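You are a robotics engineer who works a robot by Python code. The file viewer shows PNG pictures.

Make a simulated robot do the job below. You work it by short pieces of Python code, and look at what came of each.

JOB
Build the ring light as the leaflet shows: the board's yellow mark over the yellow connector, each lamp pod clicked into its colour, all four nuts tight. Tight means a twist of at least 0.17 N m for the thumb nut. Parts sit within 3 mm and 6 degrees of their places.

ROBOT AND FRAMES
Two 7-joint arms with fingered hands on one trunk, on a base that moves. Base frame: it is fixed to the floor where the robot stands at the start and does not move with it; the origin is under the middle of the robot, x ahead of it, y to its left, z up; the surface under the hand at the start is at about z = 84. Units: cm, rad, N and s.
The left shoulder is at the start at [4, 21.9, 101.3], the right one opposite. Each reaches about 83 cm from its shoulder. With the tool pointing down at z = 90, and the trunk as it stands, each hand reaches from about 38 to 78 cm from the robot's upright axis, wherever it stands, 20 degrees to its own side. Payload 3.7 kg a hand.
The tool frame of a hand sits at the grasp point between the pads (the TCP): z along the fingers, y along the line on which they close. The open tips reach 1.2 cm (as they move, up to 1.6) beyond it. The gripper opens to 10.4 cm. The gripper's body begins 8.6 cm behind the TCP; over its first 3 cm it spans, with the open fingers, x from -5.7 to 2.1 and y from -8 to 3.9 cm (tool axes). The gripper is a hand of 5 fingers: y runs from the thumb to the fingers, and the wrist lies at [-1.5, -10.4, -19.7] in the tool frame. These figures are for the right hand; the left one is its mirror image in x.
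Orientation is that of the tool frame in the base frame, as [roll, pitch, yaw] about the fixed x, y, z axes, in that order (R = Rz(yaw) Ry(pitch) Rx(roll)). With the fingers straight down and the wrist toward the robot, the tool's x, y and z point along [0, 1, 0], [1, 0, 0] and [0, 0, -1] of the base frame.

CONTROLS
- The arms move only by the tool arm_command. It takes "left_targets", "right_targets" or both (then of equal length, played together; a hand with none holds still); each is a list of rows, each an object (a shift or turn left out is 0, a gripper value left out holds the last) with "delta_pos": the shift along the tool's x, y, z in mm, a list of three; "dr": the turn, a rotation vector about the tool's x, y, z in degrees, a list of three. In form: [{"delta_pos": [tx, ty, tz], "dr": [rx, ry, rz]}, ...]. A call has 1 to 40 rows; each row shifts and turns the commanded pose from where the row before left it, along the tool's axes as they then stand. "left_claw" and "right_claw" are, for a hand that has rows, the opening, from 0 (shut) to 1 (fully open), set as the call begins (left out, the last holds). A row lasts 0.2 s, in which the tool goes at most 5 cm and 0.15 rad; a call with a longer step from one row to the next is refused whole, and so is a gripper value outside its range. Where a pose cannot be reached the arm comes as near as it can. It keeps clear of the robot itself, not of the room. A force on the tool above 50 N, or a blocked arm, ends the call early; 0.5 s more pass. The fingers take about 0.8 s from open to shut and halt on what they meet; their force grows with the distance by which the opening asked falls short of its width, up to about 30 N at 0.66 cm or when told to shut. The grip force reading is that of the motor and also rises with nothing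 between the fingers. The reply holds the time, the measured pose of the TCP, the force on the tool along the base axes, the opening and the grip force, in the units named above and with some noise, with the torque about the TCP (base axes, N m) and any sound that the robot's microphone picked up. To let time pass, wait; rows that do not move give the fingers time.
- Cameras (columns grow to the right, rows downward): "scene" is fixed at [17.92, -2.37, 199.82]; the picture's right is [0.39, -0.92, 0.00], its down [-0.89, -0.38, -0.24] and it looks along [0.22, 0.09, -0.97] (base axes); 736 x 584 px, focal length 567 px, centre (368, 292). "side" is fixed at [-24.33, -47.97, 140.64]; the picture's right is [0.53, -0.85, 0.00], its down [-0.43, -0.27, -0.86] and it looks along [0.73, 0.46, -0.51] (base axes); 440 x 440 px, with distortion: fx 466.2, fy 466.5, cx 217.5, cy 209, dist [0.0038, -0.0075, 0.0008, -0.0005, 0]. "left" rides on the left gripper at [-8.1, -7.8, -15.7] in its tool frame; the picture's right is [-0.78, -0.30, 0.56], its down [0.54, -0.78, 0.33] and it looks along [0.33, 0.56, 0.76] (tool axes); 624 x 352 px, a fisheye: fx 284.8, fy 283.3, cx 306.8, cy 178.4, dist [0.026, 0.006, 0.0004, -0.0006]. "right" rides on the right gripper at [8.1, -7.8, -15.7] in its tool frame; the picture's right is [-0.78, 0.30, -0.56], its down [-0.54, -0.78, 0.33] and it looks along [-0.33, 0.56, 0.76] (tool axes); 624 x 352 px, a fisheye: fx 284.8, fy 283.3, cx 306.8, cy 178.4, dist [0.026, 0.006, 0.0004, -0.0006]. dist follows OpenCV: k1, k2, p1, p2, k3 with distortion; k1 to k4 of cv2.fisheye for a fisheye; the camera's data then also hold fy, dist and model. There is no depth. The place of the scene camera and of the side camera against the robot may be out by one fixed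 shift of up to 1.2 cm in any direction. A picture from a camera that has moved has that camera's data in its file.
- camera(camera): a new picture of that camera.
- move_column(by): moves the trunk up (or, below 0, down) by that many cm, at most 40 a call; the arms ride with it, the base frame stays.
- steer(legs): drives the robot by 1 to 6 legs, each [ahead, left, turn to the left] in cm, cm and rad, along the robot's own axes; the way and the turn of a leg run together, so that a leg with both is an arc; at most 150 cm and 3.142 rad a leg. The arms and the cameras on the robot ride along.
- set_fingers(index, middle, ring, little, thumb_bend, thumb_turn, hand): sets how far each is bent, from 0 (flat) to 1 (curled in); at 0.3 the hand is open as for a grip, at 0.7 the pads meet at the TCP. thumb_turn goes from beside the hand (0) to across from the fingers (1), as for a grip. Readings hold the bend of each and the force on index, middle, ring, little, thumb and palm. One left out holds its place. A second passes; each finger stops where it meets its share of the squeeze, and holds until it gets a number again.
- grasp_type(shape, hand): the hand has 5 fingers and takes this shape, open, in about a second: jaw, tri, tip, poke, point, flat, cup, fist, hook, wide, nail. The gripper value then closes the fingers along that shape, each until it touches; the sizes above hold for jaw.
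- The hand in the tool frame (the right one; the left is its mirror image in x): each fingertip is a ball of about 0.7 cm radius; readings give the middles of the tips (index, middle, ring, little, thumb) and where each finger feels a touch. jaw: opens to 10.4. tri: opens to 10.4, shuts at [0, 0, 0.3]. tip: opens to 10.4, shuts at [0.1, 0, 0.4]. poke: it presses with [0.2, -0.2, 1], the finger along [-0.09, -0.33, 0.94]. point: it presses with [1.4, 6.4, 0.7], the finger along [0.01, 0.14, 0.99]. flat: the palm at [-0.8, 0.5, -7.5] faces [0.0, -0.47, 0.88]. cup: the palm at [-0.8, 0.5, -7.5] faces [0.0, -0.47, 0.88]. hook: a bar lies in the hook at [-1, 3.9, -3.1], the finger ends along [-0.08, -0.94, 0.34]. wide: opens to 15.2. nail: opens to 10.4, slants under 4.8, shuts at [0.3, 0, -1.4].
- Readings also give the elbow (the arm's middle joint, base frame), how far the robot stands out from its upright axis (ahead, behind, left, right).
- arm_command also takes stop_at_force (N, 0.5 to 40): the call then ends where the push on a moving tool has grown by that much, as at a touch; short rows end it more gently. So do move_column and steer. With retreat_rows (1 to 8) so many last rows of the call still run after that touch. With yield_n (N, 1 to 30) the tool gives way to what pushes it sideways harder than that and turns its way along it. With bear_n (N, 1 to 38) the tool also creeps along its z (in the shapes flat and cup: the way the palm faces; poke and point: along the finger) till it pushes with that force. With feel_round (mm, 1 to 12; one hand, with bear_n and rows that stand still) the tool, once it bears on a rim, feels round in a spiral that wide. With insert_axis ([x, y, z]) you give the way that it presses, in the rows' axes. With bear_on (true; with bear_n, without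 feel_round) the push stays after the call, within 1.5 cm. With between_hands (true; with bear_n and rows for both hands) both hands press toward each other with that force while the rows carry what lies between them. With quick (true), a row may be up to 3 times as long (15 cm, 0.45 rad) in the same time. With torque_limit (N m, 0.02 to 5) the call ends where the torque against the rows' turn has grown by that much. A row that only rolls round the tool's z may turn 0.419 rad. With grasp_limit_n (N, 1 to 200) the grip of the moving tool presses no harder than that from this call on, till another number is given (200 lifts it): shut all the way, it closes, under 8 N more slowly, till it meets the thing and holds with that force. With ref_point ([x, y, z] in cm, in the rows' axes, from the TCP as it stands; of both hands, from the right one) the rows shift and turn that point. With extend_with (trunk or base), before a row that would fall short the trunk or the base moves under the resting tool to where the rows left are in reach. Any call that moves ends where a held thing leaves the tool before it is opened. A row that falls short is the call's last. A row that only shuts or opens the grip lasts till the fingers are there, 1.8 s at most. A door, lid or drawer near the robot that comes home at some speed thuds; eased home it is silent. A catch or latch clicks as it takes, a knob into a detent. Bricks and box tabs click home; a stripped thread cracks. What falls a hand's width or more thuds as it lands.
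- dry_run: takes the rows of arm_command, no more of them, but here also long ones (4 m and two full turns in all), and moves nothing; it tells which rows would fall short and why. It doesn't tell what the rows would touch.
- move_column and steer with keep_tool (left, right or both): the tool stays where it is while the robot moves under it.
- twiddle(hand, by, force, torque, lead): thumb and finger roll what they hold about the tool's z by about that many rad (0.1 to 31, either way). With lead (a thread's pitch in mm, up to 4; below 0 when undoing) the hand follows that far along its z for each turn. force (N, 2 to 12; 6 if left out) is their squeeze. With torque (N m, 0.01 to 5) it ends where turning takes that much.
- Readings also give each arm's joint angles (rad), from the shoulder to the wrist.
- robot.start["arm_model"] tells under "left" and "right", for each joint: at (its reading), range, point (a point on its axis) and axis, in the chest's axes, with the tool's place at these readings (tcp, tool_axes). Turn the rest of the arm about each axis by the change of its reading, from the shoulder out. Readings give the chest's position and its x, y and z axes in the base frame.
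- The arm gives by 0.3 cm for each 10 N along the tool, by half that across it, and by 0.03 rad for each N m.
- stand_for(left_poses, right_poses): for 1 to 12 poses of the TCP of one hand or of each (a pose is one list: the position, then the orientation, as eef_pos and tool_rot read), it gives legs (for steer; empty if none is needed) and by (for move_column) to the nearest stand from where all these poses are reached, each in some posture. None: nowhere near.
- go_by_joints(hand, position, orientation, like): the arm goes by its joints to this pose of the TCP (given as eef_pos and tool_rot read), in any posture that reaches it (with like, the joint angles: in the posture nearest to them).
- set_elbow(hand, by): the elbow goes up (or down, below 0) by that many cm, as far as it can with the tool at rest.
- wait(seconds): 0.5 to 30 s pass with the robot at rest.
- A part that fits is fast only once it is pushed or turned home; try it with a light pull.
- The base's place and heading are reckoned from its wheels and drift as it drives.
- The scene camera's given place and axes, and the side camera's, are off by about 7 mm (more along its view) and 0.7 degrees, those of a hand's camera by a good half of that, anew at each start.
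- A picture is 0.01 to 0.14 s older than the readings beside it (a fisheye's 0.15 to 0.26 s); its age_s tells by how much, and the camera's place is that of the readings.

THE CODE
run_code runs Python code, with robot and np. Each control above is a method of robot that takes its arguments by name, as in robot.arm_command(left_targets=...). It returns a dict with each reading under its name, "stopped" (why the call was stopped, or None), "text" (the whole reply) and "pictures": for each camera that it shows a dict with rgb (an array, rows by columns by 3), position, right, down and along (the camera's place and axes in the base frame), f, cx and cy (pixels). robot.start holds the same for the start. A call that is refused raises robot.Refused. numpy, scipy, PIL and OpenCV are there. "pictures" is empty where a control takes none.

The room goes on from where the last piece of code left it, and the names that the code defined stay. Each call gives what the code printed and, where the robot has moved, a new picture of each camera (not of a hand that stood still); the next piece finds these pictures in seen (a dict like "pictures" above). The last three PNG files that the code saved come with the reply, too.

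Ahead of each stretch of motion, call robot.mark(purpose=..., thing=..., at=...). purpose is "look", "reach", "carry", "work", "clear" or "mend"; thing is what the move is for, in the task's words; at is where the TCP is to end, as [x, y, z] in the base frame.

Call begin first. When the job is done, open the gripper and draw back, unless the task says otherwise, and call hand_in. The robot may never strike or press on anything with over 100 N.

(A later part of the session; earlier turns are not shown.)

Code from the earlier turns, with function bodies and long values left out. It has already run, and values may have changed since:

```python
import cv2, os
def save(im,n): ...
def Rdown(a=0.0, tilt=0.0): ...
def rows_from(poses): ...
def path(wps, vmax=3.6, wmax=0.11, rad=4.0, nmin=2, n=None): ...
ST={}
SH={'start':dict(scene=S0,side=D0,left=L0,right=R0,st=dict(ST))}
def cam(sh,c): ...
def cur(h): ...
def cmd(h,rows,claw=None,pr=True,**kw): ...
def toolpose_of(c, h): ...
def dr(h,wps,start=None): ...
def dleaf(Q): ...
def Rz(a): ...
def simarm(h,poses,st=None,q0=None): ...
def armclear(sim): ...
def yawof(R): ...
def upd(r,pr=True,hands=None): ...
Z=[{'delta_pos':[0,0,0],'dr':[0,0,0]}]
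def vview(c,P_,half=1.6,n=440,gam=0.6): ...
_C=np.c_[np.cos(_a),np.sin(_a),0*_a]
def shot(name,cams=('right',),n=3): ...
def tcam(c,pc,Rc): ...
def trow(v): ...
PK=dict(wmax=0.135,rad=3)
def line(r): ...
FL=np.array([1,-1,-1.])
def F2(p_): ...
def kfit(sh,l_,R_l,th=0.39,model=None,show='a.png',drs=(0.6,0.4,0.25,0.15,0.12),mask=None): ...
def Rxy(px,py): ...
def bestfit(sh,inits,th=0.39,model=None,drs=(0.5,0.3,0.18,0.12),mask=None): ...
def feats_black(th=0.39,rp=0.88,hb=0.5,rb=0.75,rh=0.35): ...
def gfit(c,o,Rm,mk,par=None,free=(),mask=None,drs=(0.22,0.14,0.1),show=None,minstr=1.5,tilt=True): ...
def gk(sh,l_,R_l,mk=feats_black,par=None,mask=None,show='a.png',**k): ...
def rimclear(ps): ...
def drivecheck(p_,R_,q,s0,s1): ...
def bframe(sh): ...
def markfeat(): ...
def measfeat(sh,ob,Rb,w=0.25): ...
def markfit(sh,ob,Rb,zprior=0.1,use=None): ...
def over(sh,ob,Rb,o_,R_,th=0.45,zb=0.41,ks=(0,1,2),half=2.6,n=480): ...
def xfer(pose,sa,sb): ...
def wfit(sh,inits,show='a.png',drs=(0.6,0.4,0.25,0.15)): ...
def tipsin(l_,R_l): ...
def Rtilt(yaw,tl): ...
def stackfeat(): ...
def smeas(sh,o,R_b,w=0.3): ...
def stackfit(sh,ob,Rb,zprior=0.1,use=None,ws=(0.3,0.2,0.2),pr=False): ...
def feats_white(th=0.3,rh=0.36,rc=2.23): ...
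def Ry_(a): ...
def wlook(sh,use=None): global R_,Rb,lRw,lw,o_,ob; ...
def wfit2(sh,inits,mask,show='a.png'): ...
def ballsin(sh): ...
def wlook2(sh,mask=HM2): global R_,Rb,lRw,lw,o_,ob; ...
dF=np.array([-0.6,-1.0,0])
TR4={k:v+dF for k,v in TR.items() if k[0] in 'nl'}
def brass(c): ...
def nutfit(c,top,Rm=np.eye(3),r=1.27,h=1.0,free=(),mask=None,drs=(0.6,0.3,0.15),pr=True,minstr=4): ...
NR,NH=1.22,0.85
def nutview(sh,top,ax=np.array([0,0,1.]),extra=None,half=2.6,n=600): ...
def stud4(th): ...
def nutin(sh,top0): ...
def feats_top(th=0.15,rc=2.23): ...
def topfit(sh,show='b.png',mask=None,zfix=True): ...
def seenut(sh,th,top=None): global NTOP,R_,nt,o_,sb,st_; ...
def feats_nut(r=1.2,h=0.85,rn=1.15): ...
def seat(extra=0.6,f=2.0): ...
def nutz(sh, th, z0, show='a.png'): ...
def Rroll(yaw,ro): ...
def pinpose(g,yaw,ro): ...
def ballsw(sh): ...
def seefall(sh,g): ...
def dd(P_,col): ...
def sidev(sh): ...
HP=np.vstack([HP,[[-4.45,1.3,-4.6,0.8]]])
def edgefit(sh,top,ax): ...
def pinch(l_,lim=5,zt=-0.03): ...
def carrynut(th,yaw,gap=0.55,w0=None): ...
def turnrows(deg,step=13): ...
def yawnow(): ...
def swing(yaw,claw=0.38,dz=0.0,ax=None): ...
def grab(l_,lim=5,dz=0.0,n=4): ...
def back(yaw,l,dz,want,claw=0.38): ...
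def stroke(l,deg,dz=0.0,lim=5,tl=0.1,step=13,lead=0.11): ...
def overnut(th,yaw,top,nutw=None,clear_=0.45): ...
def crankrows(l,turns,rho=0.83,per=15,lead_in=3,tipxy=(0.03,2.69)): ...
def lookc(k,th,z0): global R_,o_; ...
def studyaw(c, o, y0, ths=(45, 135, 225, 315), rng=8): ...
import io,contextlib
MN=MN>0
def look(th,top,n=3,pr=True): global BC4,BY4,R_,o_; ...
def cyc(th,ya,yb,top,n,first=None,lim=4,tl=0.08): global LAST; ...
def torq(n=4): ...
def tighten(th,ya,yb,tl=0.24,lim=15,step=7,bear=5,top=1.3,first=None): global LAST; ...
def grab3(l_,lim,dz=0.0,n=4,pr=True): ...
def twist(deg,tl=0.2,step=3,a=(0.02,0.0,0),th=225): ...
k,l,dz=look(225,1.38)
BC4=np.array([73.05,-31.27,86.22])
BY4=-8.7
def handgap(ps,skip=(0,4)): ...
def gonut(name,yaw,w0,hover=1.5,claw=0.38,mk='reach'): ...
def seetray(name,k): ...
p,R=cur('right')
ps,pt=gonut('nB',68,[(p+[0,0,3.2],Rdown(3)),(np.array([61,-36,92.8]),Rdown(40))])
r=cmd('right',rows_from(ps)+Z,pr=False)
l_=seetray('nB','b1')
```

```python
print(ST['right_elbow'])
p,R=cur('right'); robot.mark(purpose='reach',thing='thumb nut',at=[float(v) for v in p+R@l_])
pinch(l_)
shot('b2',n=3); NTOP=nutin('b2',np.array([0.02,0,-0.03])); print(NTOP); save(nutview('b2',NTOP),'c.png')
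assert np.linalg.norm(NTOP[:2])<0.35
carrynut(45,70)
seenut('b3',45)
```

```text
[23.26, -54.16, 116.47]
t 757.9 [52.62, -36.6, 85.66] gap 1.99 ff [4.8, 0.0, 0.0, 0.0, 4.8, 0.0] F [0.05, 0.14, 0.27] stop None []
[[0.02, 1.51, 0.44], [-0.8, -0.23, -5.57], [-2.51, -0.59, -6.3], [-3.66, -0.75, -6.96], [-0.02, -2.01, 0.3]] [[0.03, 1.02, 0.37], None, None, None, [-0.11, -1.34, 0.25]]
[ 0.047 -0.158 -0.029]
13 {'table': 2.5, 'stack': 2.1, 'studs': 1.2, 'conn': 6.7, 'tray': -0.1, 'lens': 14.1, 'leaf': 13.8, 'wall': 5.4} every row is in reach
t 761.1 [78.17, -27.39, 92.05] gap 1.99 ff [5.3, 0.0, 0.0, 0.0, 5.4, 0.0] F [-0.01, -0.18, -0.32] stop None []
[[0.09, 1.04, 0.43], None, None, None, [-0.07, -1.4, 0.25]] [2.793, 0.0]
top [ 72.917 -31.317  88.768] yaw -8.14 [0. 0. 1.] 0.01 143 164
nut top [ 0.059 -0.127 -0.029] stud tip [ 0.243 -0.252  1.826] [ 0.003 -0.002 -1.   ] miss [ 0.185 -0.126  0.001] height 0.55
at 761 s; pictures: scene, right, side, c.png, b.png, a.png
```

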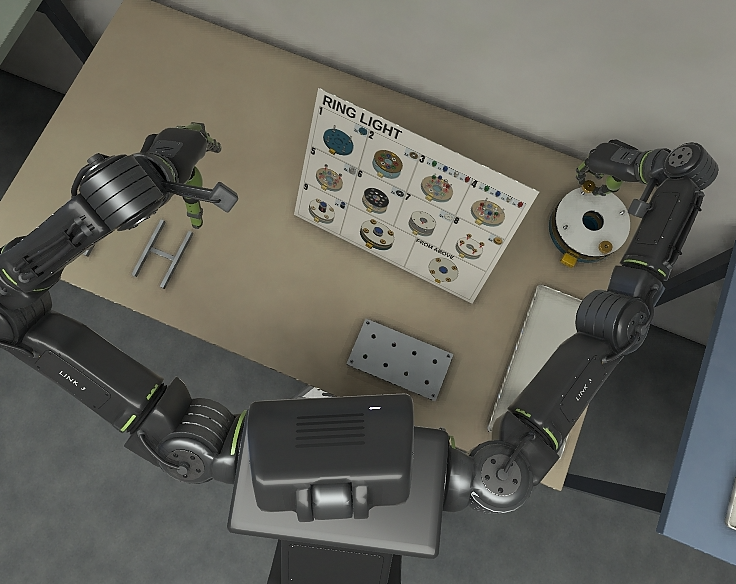

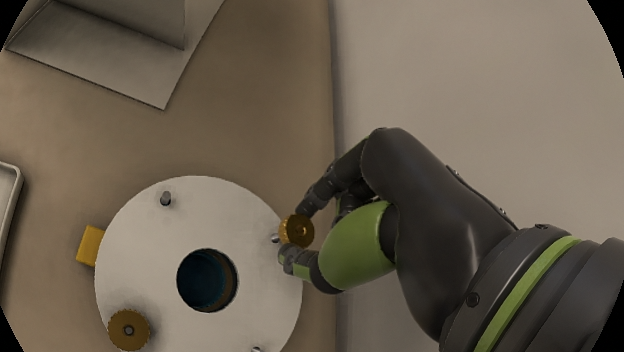

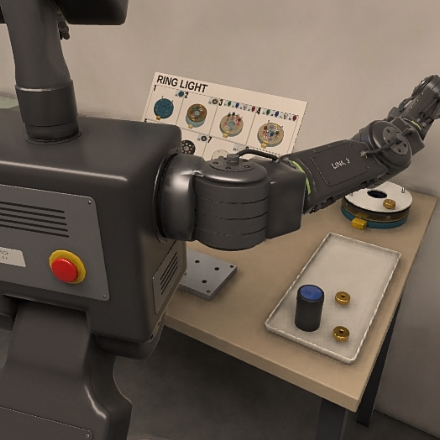

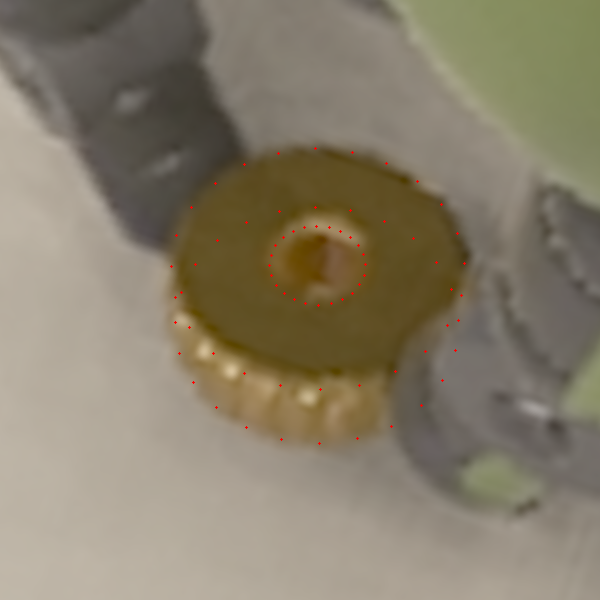

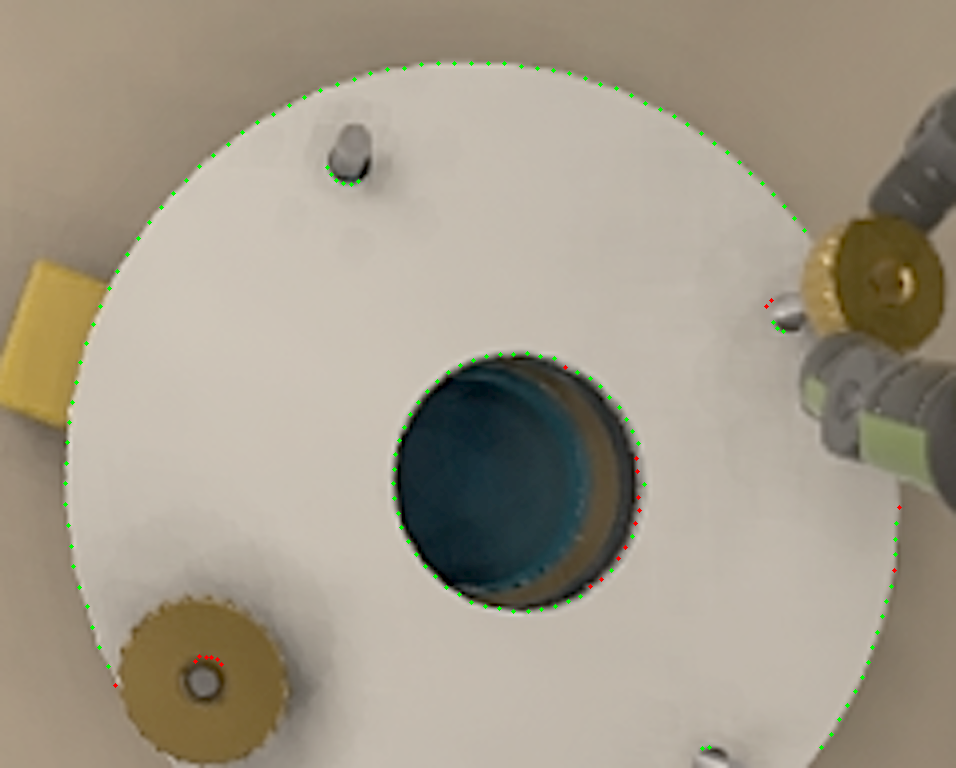

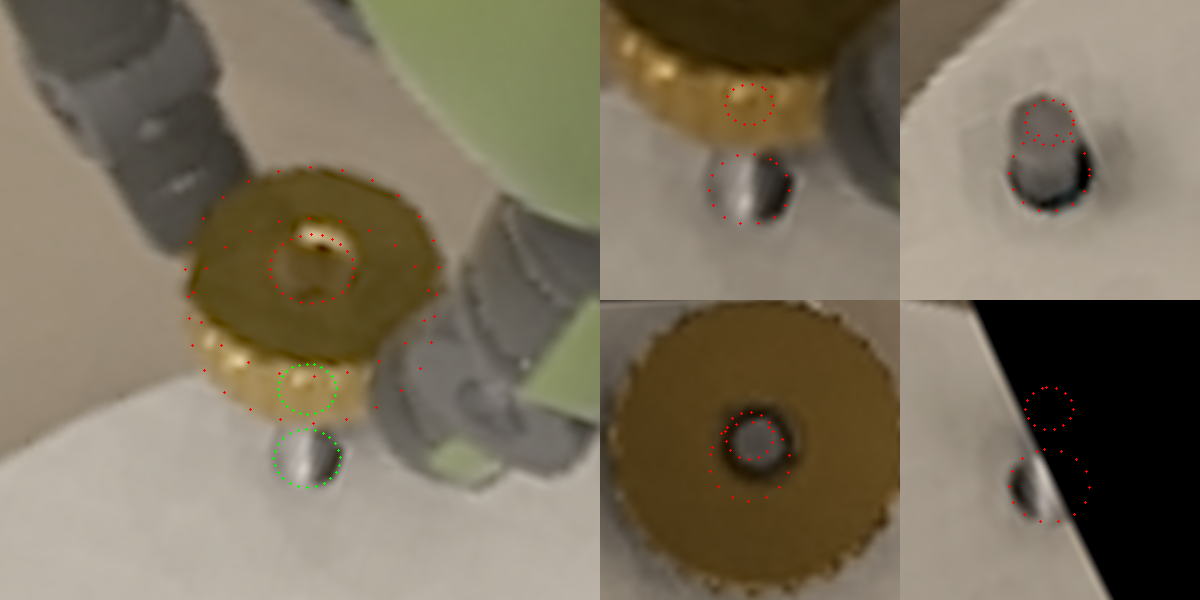

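```python
r=seat(extra=1.05,f=2.5)
shot('b4',n=3); o_,R_=topfit('b4',show=None); h_,l_=nutz('b4',45,1.85)
```

```text
t 764.0 [78.0, -27.48, 90.39] gap 1.99 ff [5.0, 0.0, 0.1, 0.0, 5.6, 0.0] F [0.0, 0.2, 0.1] stop None []
[[0.07, 1.14, 0.49], None, None, None, [0.04, -1.41, 0.27]] [0.05, 0.01, -0.04] on by 1.11
top [ 73.108 -31.12   88.603] yaw -8.12 [0. 0. 1.] 0.01 129 148
nut top over disc 1.66 side miss 0.02 in tool [-0.011 -0.102 -0.008] disc in tool z 1.65
at 764 s; pictures: scene, right, side, a.png
```

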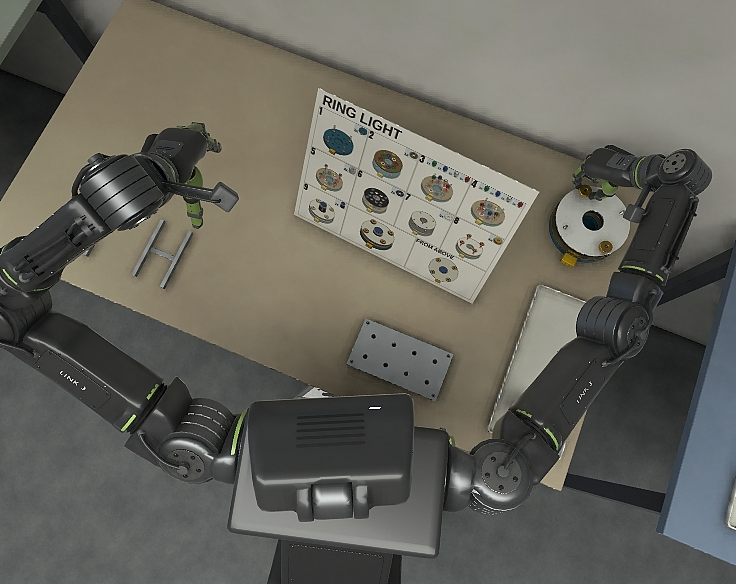

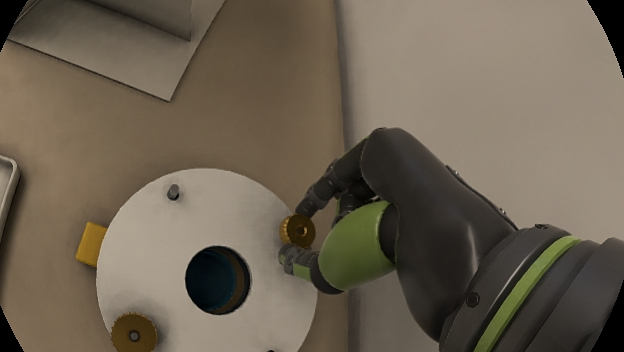

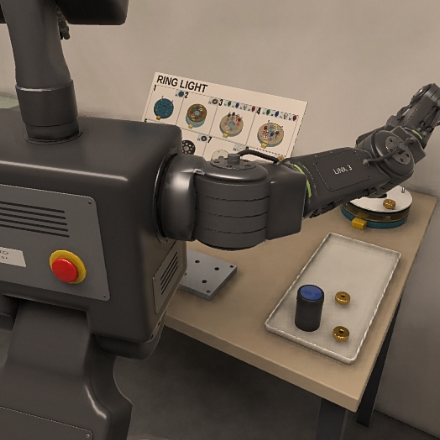

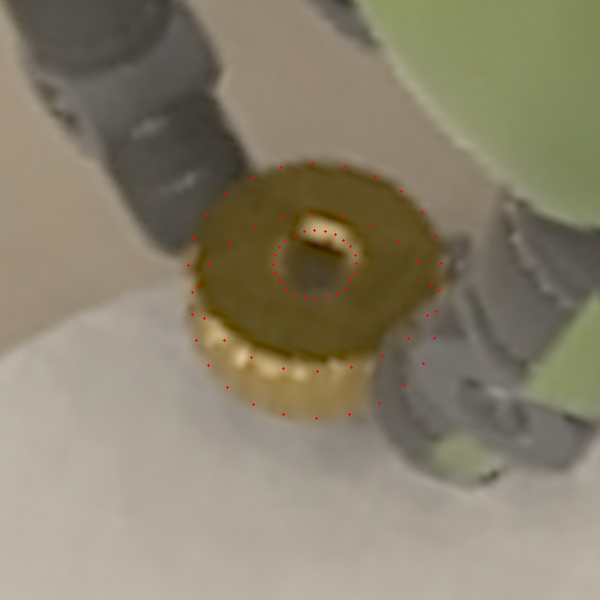

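```python
p,R=cur('right')
for yb in (-20,-30,-40):
    ps=[(p,Rdown(y_)) for y_ in np.linspace(70,yb,10)]; print(yb,handgap(ps),armclear(simarm('right',ps)))
ps=[(p,Rdown(y_)) for y_ in np.linspace(70,-25,10)]; assert handgap(ps)['leaf']>3 and armclear(simarm('right',ps))[0]>3
robot.mark(purpose='work',thing='thumb nut',at=[float(v) for v in p])
r=cmd('right',Z*2+turnrows(95)+Z,bear_n=1.5,torque_limit=0.1,ref_point=[0.03,-0.14,0],pr=False); line(r); print(r['right_ft_torque'],yawnow(),r.get('right_touch'),r['right_elbow'])
k,l,dz=look(45,1.75); LAST=(l,dz); save(nutview(k,l,half=2.5,n=500),'a.png')
```

```text
-20 {'table': 6.6, 'stack': 0.5, 'studs': 0.5, 'conn': 9.6, 'tray': 16.7, 'lens': 33.4, 'leaf': 4.5, 'wall': 5.5} (5.2, 9, array([ 43., -40., 103.]))
-30 {'table': 6.6, 'stack': 0.5, 'studs': 0.5, 'conn': 9.6, 'tray': 16.7, 'lens': 33.4, 'leaf': 3.1, 'wall': 5.5} (3.7, 9, array([ 44., -39., 103.]))
-40 {'table': 6.6, 'stack': 0.5, 'studs': 0.5, 'conn': 9.6, 'tray': 16.7, 'lens': 33.4, 'leaf': 2.1, 'wall': 5.5} (2.6, 9, array([ 45., -37., 104.]))
t 766.7 [77.97, -27.65, 90.34] gap 1.87 ff [6.1, 0.0, 0.0, 0.1, 4.8, 0.1] F [1.0, -1.2, 1.8] stop None []
[-0.01, 0.0, 0.04] -24.796613490743816 [[0.1, 1.04, 0.37], None, None, None, [0.03, -1.27, 0.3]] [43.13, -39.39, 103.09]
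s33 yaw -25 l [ 0.143 -0.186 -0.356] disc z 1.39 disc [ 73.07  -31.026  88.969] fit yaw -6.4 nut yaw -7.7 r 6.15 34
at 767 s; pictures: scene, right, side, a.png
```

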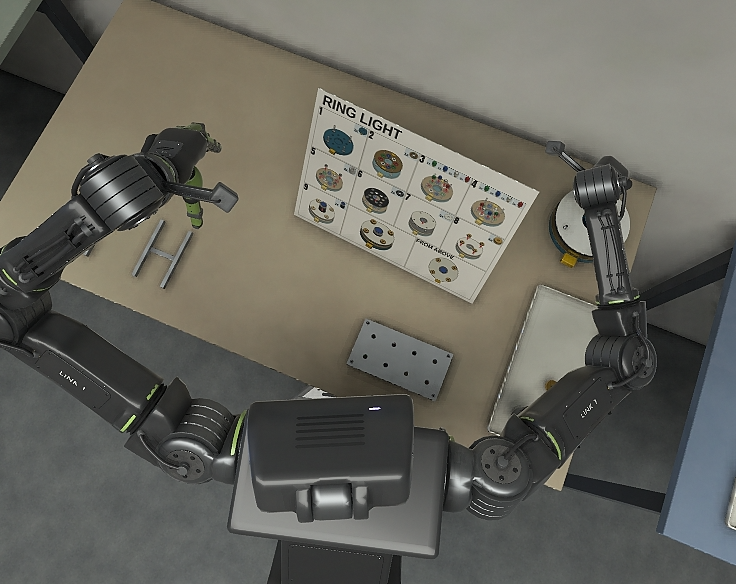

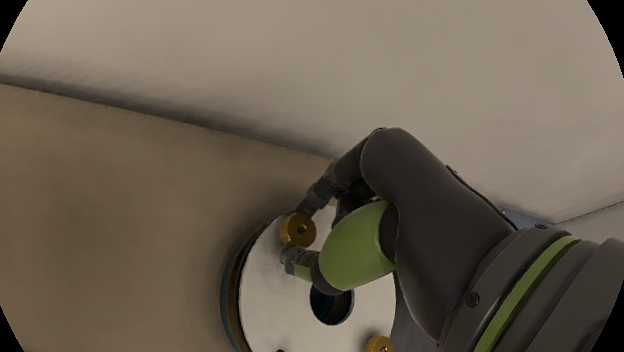

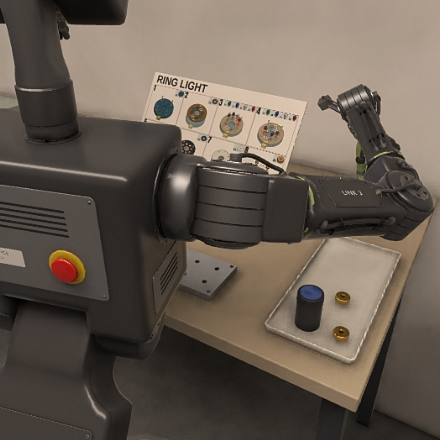

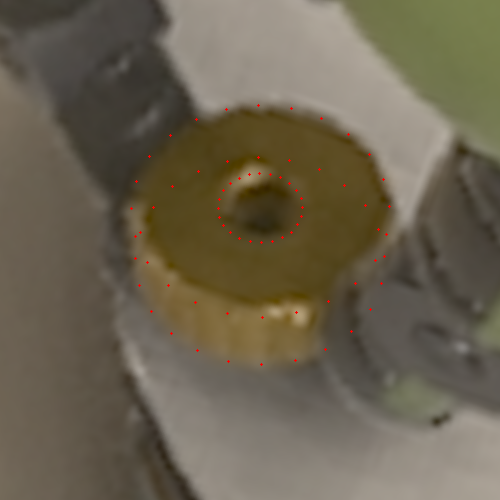

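```python
def axis_tips():
    tp=np.array(ST['right_fingertips']); return np.array([0.06,float((tp[0,1]+tp[4,1])/2),0.0])
def height(k,th,top):
    with contextlib.redirect_stdout(io.StringIO()): h,l=nutz(k,th,top,show=None)
    return h
def cyc2(th,ya,yb,top,n,bear=0,lim=4,tl=0.06,claw=0.37):
    global LAST,BC4,BY4
    for i in range(n):
        want=max(1.5,top-0.1); p,R=cur('right')
        ps,pt=swing(ya,dz=88.72+want-p[2],ax=axis_tips()*[1,0.7,1]); assert handgap(ps)['leaf']>2.5
        robot.mark(purpose='work',thing='thumb nut',at=[float(v) for v in pt])
        r=cmd('right',Z+rows_from(ps),claw=claw,pr=False)
        if r['stopped'] or (r.get('right_touch') and any(r['right_touch'])) or 'short' in r['text']: line(r); print(r.get('right_touch'))
        k,l,dz=look(th,top,pr=False); h=height(k,th,top)
        d=np.array([l[0]-0.03,l[1],float(np.clip(dz-want,-0.2,0.2))*0.7])
        r=cmd('right',[trow(d)]+Z*3,claw=0.0,grasp_limit_n=lim,pr=False); ff=r['right_finger forces']; assert ff[0]>1.2 and ff[4]>1.2 and r['right_finger_gap']>1.5,ff
        a=axis_tips()*[0.7,0.6,1]; y0=yawnow(); rows=turnrows(y0-yb,step=13)
        for w in rows: w['delta_pos']=[0,0,float(1.1*w['dr'][2]/360)]
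        kw=dict(bear_n=1.5) if i<bear else {}
        r=cmd('right',rows,torque_limit=tl,ref_point=[float(v) for v in a],pr=False,**kw); ff=r['right_finger forces']
        print(k,'t %.0f top~%.2f seen %.2f'%(r['time'],top,h),'l',l[:2],'dz %.2f'%dz,'disc',o_[:2],'%.1f'%yawof(R_),'| turned %.0f'%(y0-yawnow()),'ff',ff[0],ff[4],'F',r['right_wrist_force'],'T',r['right_ft_torque'][2],r['stopped'] or '')
        top=max(1.38,top-(y0-yawnow())/360*0.1)
        if r['stopped'] or ff[0]<1 or ff[4]<1: break
    k2,l2,dz2=look(th,top,n=2); LAST=(l2,dz2); save(np.hstack([nutview(k,l,half=2.5,n=500),nutview(k2,l2,half=2.5,n=500)]),'a.png'); return top,r
top,r=cyc2(45,68,-25,1.75,4,bear=2)
```

```text
s34 t 774 top~1.75 seen 1.76 l [ 0.044 -0.132] dz 1.48 disc [ 73.031 -31.395] -5.0 | turned 93 ff 5.6 3.7 F [3.0, 1.4, 1.4] T 0.02 
s35 t 781 top~1.72 seen 1.60 l [-0.052  0.085] dz 1.32 disc [ 73.1   -31.345] -8.3 | turned 93 ff 3.7 4.5 F [-0.3, 0.3, 1.3] T 0.04 
s36 t 788 top~1.70 seen 1.63 l [ 0.047 -0.074] dz 1.28 disc [ 73.08  -31.347] -1.6 | turned 93 ff 3.9 4.6 F [-0.3, 1.4, -0.5] T 0.02 
s37 t 794 top~1.67 seen 1.56 l [-0.02   0.012] dz 1.43 disc [ 73.067 -31.251] -8.2 | turned 93 ff 5.7 4.4 F [1.8, 0.8, 0.3] T -0.02 
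s38 yaw -25 l [ 0.272 -0.203 -0.182] disc z 1.46 disc [ 73.111 -31.     88.924] fit yaw -5.8 nut yaw -8.1 r 6.16 34
at 794 s; pictures: scene, right, side, a.png
```

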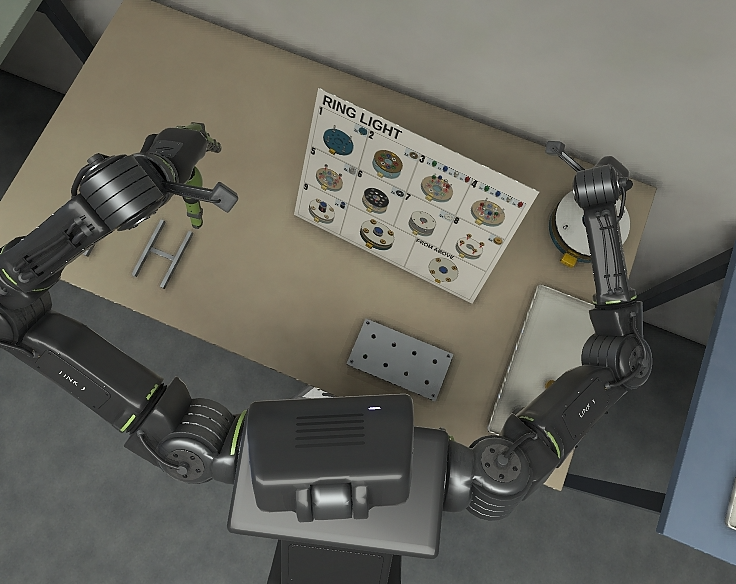

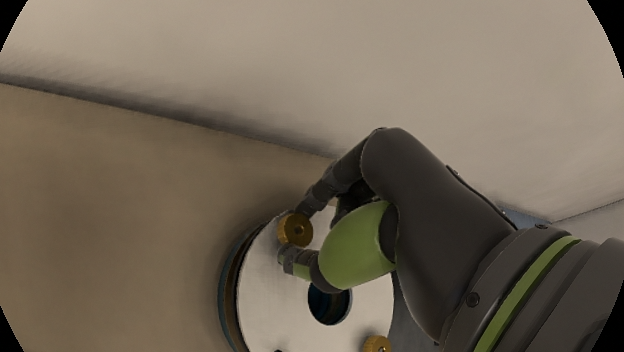

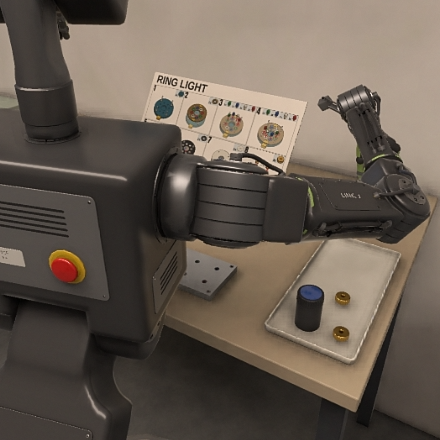

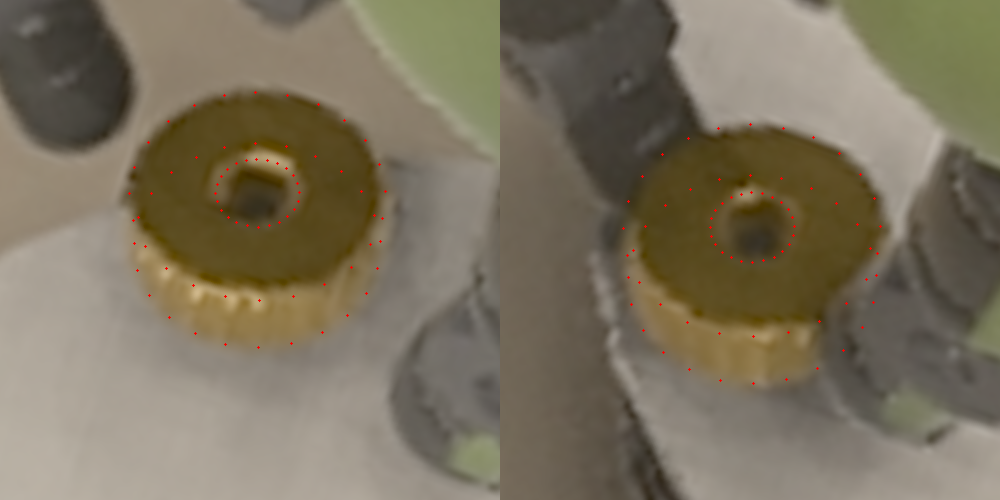

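```python
BARE=[135,315]
def feats_top(th=0.15,rc=2.23):
    return [dict(c=(0,0),z=0,r=7.59,s=-1,k='out',th=th),dict(c=(0,0),z=0,r=rc,s=1,k='all')]+[dict(c=6.2*np.array([np.cos(np.radians(a)),np.sin(np.radians(a))]),z=0,r=0.37,s=1,k='near') for a in BARE]
BY4=-8.2
top,r=cyc2(45,68,-25,top,6)
```

```text
s39 t 801 top~1.65 seen 1.52 l [0.016 0.056] dz 1.45 disc [ 72.992 -31.28 ] -8.0 | turned 93 ff 5.0 4.7 F [0.7, 2.2, -0.5] T 0.04 
s40 t 808 top~1.62 seen 1.63 l [0.134 0.089] dz 1.34 disc [ 72.951 -31.353] -5.0 | turned 93 ff 4.9 4.6 F [-0.6, 0.5, -0.1] T 0.02 
s41 t 815 top~1.60 seen 1.47 l [-0.122 -0.156] dz 1.47 disc [ 73.072 -31.29 ] -8.2 | turned 93 ff 4.3 6.2 F [-1.8, 1.3, 0.4] T 0.08 
s42 t 823 top~1.57 seen 1.45 l [0.089 0.143] dz 1.48 disc [ 73.032 -31.302] -8.4 | turned 93 ff 3.4 4.6 F [-0.7, -1.5, -1.0] T 0.01 
s43 t 830 top~1.54 seen 1.43 l [-0.038 -0.165] dz 1.65 disc [ 73.03 -31.23] -8.0 | turned 93 ff 5.9 4.0 F [2.5, 2.1, 1.4] T 0.04 
s44 t 837 top~1.52 seen 1.37 l [ 0.007 -0.071] dz 1.16 disc [ 72.934 -31.317] -8.1 | turned 93 ff 2.6 3.5 F [-0.1, -2.6, 0.2] T 0.03 
s45 yaw -25 l [ 0.578 -0.016 -0.337] disc z 1.16 disc [ 73.146 -31.112  88.993] fit yaw -8.3 nut yaw -7.7 r 6.12 39
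at 837 s; pictures: scene, right, side, a.png
```

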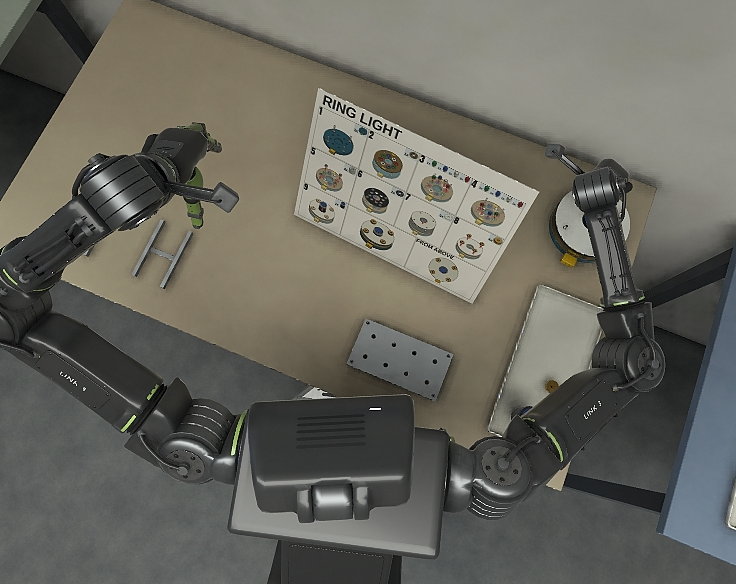

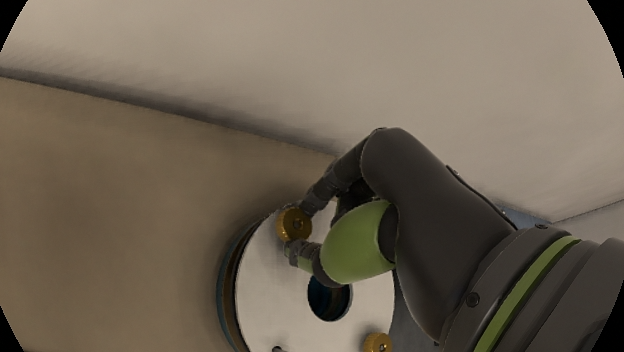

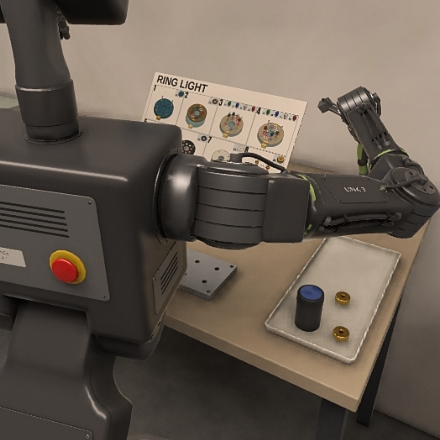

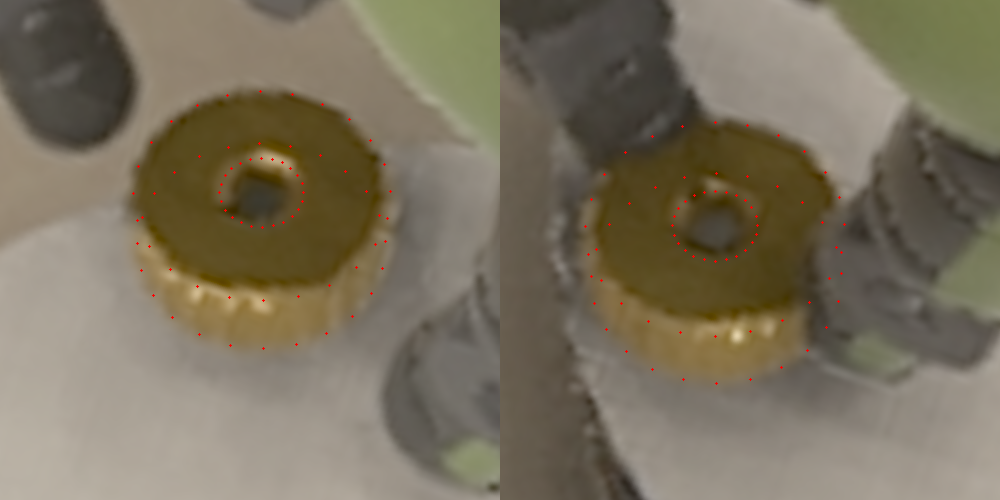

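```python
NW={}
def cyc3(th,ya,yb,top,n,bear=0,lim=4,tl=0.06,claw=0.37,zoff=0.0):
    global LAST
    for i in range(n):
        want=max(1.52,top-0.1); p,R=cur('right'); nw=NW.get(th,stud4(th)[:2]); ax=R.T@(np.r_[nw,p[2]]-p); ax[2]=0
        ps,pt=swing(ya,dz=88.72+zoff+want-p[2],ax=ax); assert handgap(ps)['leaf']>2.5
        robot.mark(purpose='work',thing='thumb nut',at=[float(v) for v in pt])
        r=cmd('right',Z+rows_from(ps),claw=claw,pr=False)
        if r['stopped'] or (r.get('right_touch') and any(r['right_touch'])) or 'short' in r['text']: line(r); print(r.get('right_touch'))
        k,l,dz=look(th,top,pr=False); h=height(k,th,top); p,R=cur('right'); NW[th]=0.6*nw+0.4*(p+R@l)[:2]
        d=np.array([l[0]-0.03,l[1],float(np.clip(dz-want,-0.3,0.2))])*0.8
        r=cmd('right',[trow(d)]+Z*3,claw=0.0,grasp_limit_n=lim,pr=False); ff=r['right_finger forces']; assert ff[0]>1.2 and ff[4]>1.2 and r['right_finger_gap']>1.5,ff
        a=axis_tips()*[0.7,0.6,1]; y0=yawnow(); rows=turnrows(y0-yb,step=13)
        for w in rows: w['delta_pos']=[0,0,float(1.0*w['dr'][2]/360)]
        kw=dict(bear_n=1.5) if i<bear else {}
        r=cmd('right',rows,torque_limit=tl,ref_point=[float(v) for v in a],pr=False,**kw); ff=r['right_finger forces']; p2,R2=cur('right')
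        print(k,'t %.0f top~%.2f seen %.2f'%(r['time'],top,h),'l',l[:2],'dz %.2f z %.2f'%(dz,p[2]),'disc',o_[:2],'%.1f'%yawof(R_),'| turned %.0f'%(y0-yawnow()),'end',(R2.T@(np.r_[NW[th],p2[2]]-p2))[:2],'z %.2f'%p2[2],'ff',ff[0],ff[4],'F',r['right_wrist_force'],'T',r['right_ft_torque'][2],r['stopped'] or '')
        top=max(1.38,top-(y0-yawnow())/360*0.1)
        if r['stopped'] or ff[0]<1 or ff[4]<1: break
    k2,l2,dz2=look(th,top,n=2); LAST=(l2,dz2); save(np.hstack([nutview(k,l,half=2.5,n=500),nutview(k2,l2,half=2.5,n=500)]),'a.png'); return top,r
NW[45]=np.array([78.0,-27.55]); p,R=cur('right'); print(p,R.T@(np.r_[NW[45],p[2]]-p))
top,r=cyc3(45,64,-26,top,5,zoff=0.08)
```

```text
[ 77.68 -27.94  90.06] [ 0.488  0.126 -0.002]
s46 t 843 top~1.49 seen 1.36 l [ 0.021 -0.274] dz 1.52 z 90.53 disc [ 73.051 -31.282] -8.1 | turned 91 end [0.093 0.053] z 90.35 ff 4.2 2.6 F [2.6, -0.7, 0.1] T 0.0 
s47 t 850 top~1.47 seen 1.35 l [-0.014 -0.102] dz 1.63 z 90.37 disc [ 73.037 -31.254] -8.4 | turned 91 end [0.096 0.014] z 90.16 ff 3.3 4.3 F [-1.6, -1.1, 0.9] T -0.01 
s48 t 857 top~1.44 seen 1.31 l [ 0.158 -0.055] dz 1.59 z 90.46 disc [ 73.05  -31.242] -8.4 | turned 90 end [0.016 0.109] z 90.28 ff 3.2 3.9 F [-0.9, -1.1, 0.9] T 0.05 
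s49 t 864 top~1.42 seen 1.31 l [ 0.114 -0.038] dz 1.63 z 90.27 disc [ 72.972 -31.147] -8.4 | turned 90 end [0.098 0.113] z 90.40 ff 3.6 4.4 F [-1.8, -1.3, -0.1] T 0.02 
s50 t 871 top~1.39 seen 1.28 l [ 0.175 -0.188] dz 1.46 z 90.29 disc [ 73.076 -31.448] -8.3 | turned 90 end [ 0.085 -0.011] z 90.24 ff 3.5 4.2 F [-1.4, -1.5, 1.0] T 0.07 
s51 yaw -26 l [ 0.346 -0.096 -0.002] disc z 1.38 disc [ 73.091 -31.212  88.862] fit yaw -7.3 nut yaw -7.9 r 6.11 36
at 871 s; pictures: scene, right, side, a.png
```

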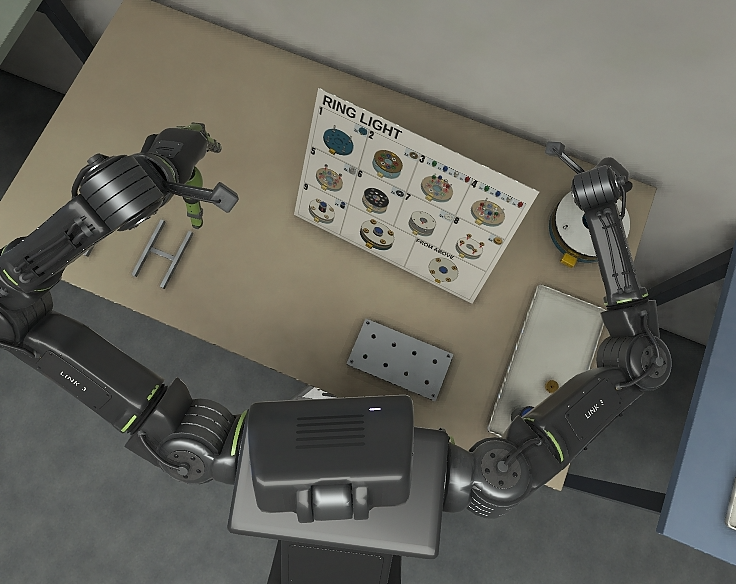

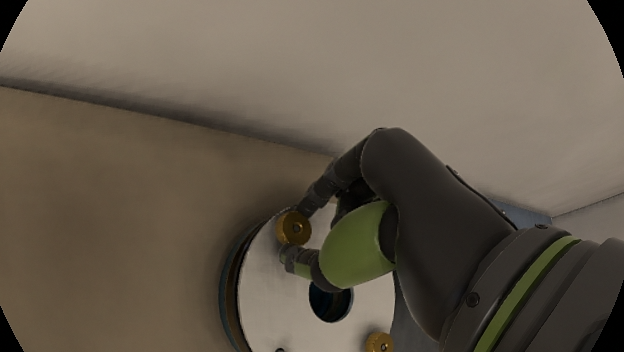

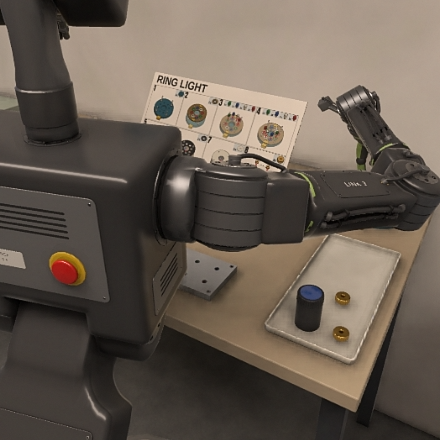

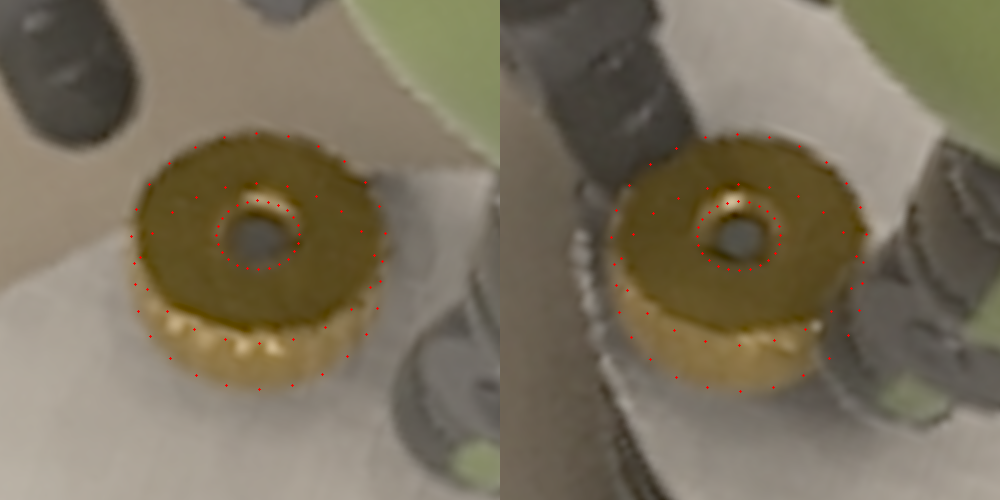

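```python
def hard(th,ya,yb,step=4,tl=0.1,zoff=0.0,top=1.38):
    global LAST
    p,R=cur('right'); nw=NW.get(th,stud4(th)[:2]); ax=R.T@(np.r_[nw,p[2]]-p); ax[2]=0; ax[:2]=0.5*(ax[:2]+LAST[0][:2])
    ps,pt=swing(ya,dz=88.72+zoff+1.52-p[2],ax=ax); assert handgap(ps)['leaf']>2.5
    robot.mark(purpose='work',thing='thumb nut',at=[float(v) for v in pt])
    r=cmd('right',Z+rows_from(ps)+Z,claw=0.37,pr=False)
    k,l,dz=look(th,top,n=4); p,R=cur('right'); NW[th]=0.6*nw+0.4*(p+R@l)[:2]
    r=cmd('right',[trow([l[0]+0.02,l[1],float(np.clip(dz-1.44,-0.3,0.25))])]+Z*5,claw=0.0,grasp_limit_n=200,pr=False); line(r); print(r['right_fingertips'][0],r['right_fingertips'][4],r.get('right_touch'))
    k,l,dz=look(th,top); assert abs(l[0])<0.25 and min(r['right_finger forces'][0],r['right_finger forces'][4])>22
    y0=yawnow(); r=cmd('right',turnrows(y0-yb,step=step),torque_limit=tl,ref_point=[float(l[0])*0.6,float(l[1]+axis_tips()[1])/2,0],pr=False); line(r)
    print('  turned %.0f'%(y0-yawnow()),'T',r['right_ft_torque'][2],r['right_fingertips'][0],r['right_fingertips'][4])
    T=torq(2); k,l,dz=look(th,top); LAST=(l,dz); save(nutview(k,l,half=2.5,n=500),'a.png'); return r,T
r,T=hard(45,60,-12,zoff=0.05)
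```

```text
s52 yaw 60 l [ 0.001 -0.108  0.096] disc z 1.48 disc [ 73.004 -31.131  88.756] fit yaw -1.1 nut yaw -7.9 r 6.13 33
t 876.0 [78.02, -27.62, 90.28] gap 1.61 ff [28.1, 0.1, 0.0, 0.0, 26.6, 0.0] F [0.19, 0.43, -0.03] stop None []
[0.01, 1.47, 0.41] [0.07, -1.69, 0.3] [[0.11, 1.23, 0.33], None, None, None, [-0.02, -1.19, 0.31]]
s53 yaw 60 l [ 0.006 -0.068  0.034] disc z 1.41 disc [ 72.961 -31.155  88.752] fit yaw -8.3 nut yaw -7.9 r 6.12 33
t 880.7 [77.89, -27.67, 90.22] gap 1.6 ff [27.7, 0.0, 0.0, 0.1, 28.5, 0.0] F [-1.1, 1.3, -1.7] stop None []
  turned 72 T -0.01 [0.01, 1.47, 0.41] [0.19, -1.66, 0.33]
torque [-0.005 -0.025 -0.03 ] each z [-0.03, -0.03] F [-0.19, 0.94, -2.83] [28.3, 0.0, 0.0, 0.1, 28.2, 0.0] [[0.13, 1.21, 0.44], None, None, None, [0.1, -1.12, 0.31]] t 881.7
s54 yaw -12 l [ 0.139 -0.085  0.072] disc z 1.45 disc [ 73.061 -31.177  88.801] fit yaw -8.0 nut yaw -7.6 r 6.11 34
at 882 s; pictures: scene, right, side, a.png
```

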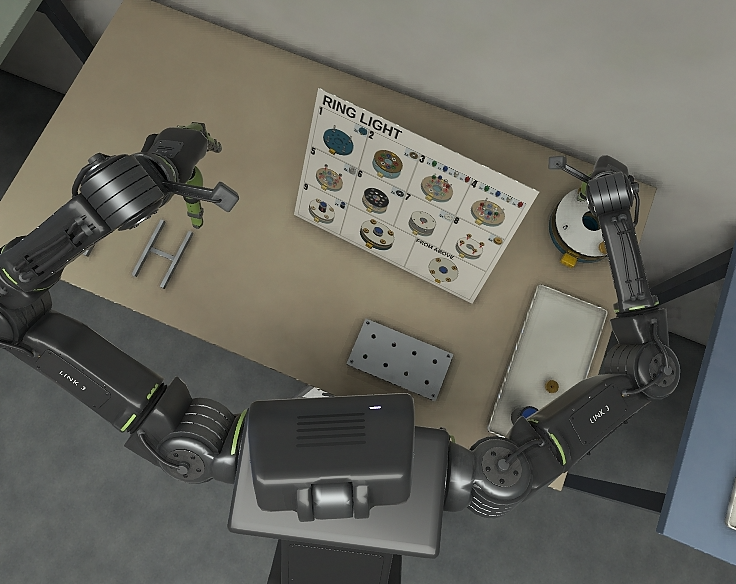

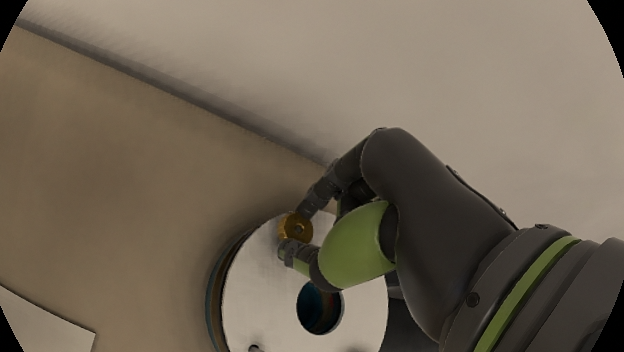

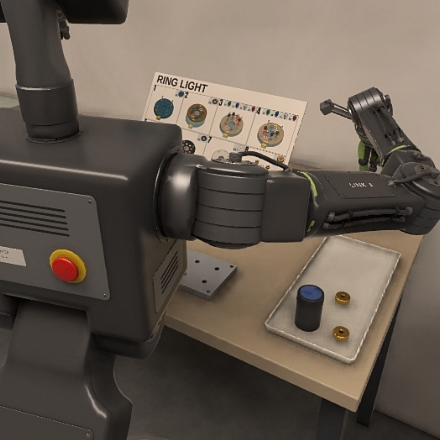

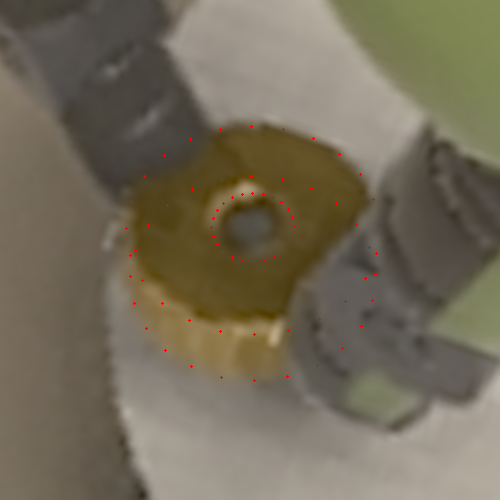

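```python
def hard(th,ya,yb,step=6,tl=0.09,zoff=0.0,top=1.38,sink=0.07):
    global LAST
    p,R=cur('right'); nw=NW.get(th,stud4(th)[:2]); ax=R.T@(np.r_[nw,p[2]]-p); ax[2]=0; ax[:2]=0.5*(ax[:2]+LAST[0][:2])
    ps,pt=swing(ya,dz=88.72+zoff+1.55-p[2],ax=ax); assert handgap(ps)['leaf']>2.5
    robot.mark(purpose='work',thing='thumb nut',at=[float(v) for v in pt])
    r=cmd('right',Z+rows_from(ps),claw=0.37,pr=False)
    k,l,dz=look(th,top,n=4,pr=False); p,R=cur('right'); NW[th]=0.6*nw+0.4*(p+R@l)[:2]; h=height(k,th,top)
    r=cmd('right',[trow([l[0]+0.02,l[1],float(np.clip(dz-1.47,-0.3,0.25))])]+Z*4,claw=0.0,grasp_limit_n=200,pr=False); ff=r['right_finger forces']
    k,l,dz=look(th,top,n=2,pr=False); print(k,'seen %.2f'%h,'l',l,'dz %.2f'%dz,ff); assert abs(l[0])<0.27 and min(ff[0],ff[4])>18
    y0=yawnow(); rows=turnrows(y0-yb,step=step)
    for w in rows: w['delta_pos']=[0,0,float(10*sink*w['dr'][2]/(y0-yb))]
    r=cmd('right',rows,torque_limit=tl,ref_point=[float(l[0])*0.6,float(l[1]+axis_tips()[1])/2,0],pr=False); line(r)
    print('  turned %.0f'%(y0-yawnow()),'T',r['right_ft_torque'][2],r['right_fingertips'][0],r['right_fingertips'][4])
    k,l,dz=look(th,top,n=2); LAST=(l,dz); save(nutview(k,l,half=2.5,n=500),'a.png'); return r
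for i in range(3):
    r=hard(45,62,-25,zoff=0.05)
    if r['stopped'] or r['right_ft_torque'][2]>0.075: break
```

```text
s56 seen 1.24 l [ 0.032 -0.002  0.031] dz 1.41 [22.5, 0.0, 0.0, 0.0, 22.5, 0.0]
t 891.9 [77.84, -27.59, 90.27] gap 1.72 ff [26.9, 0.0, 0.0, 0.0, 27.5, 0.1] F [-0.6, 1.1, -0.2] stop stopped in row 16 (right hand): the torque grew by the amount asked; the commanded pose is now the measured one []
  turned 86 T 0.09 [-0.02, 1.46, 0.32] [0.14, -1.57, 0.16]
s57 yaw -24 l [ 0.084 -0.087 -0.064] disc z 1.32 disc [ 72.932 -31.159  88.792] fit yaw -8.2 nut yaw -7.3 r 6.10 35
at 892 s; pictures: scene, right, side, a.png
```

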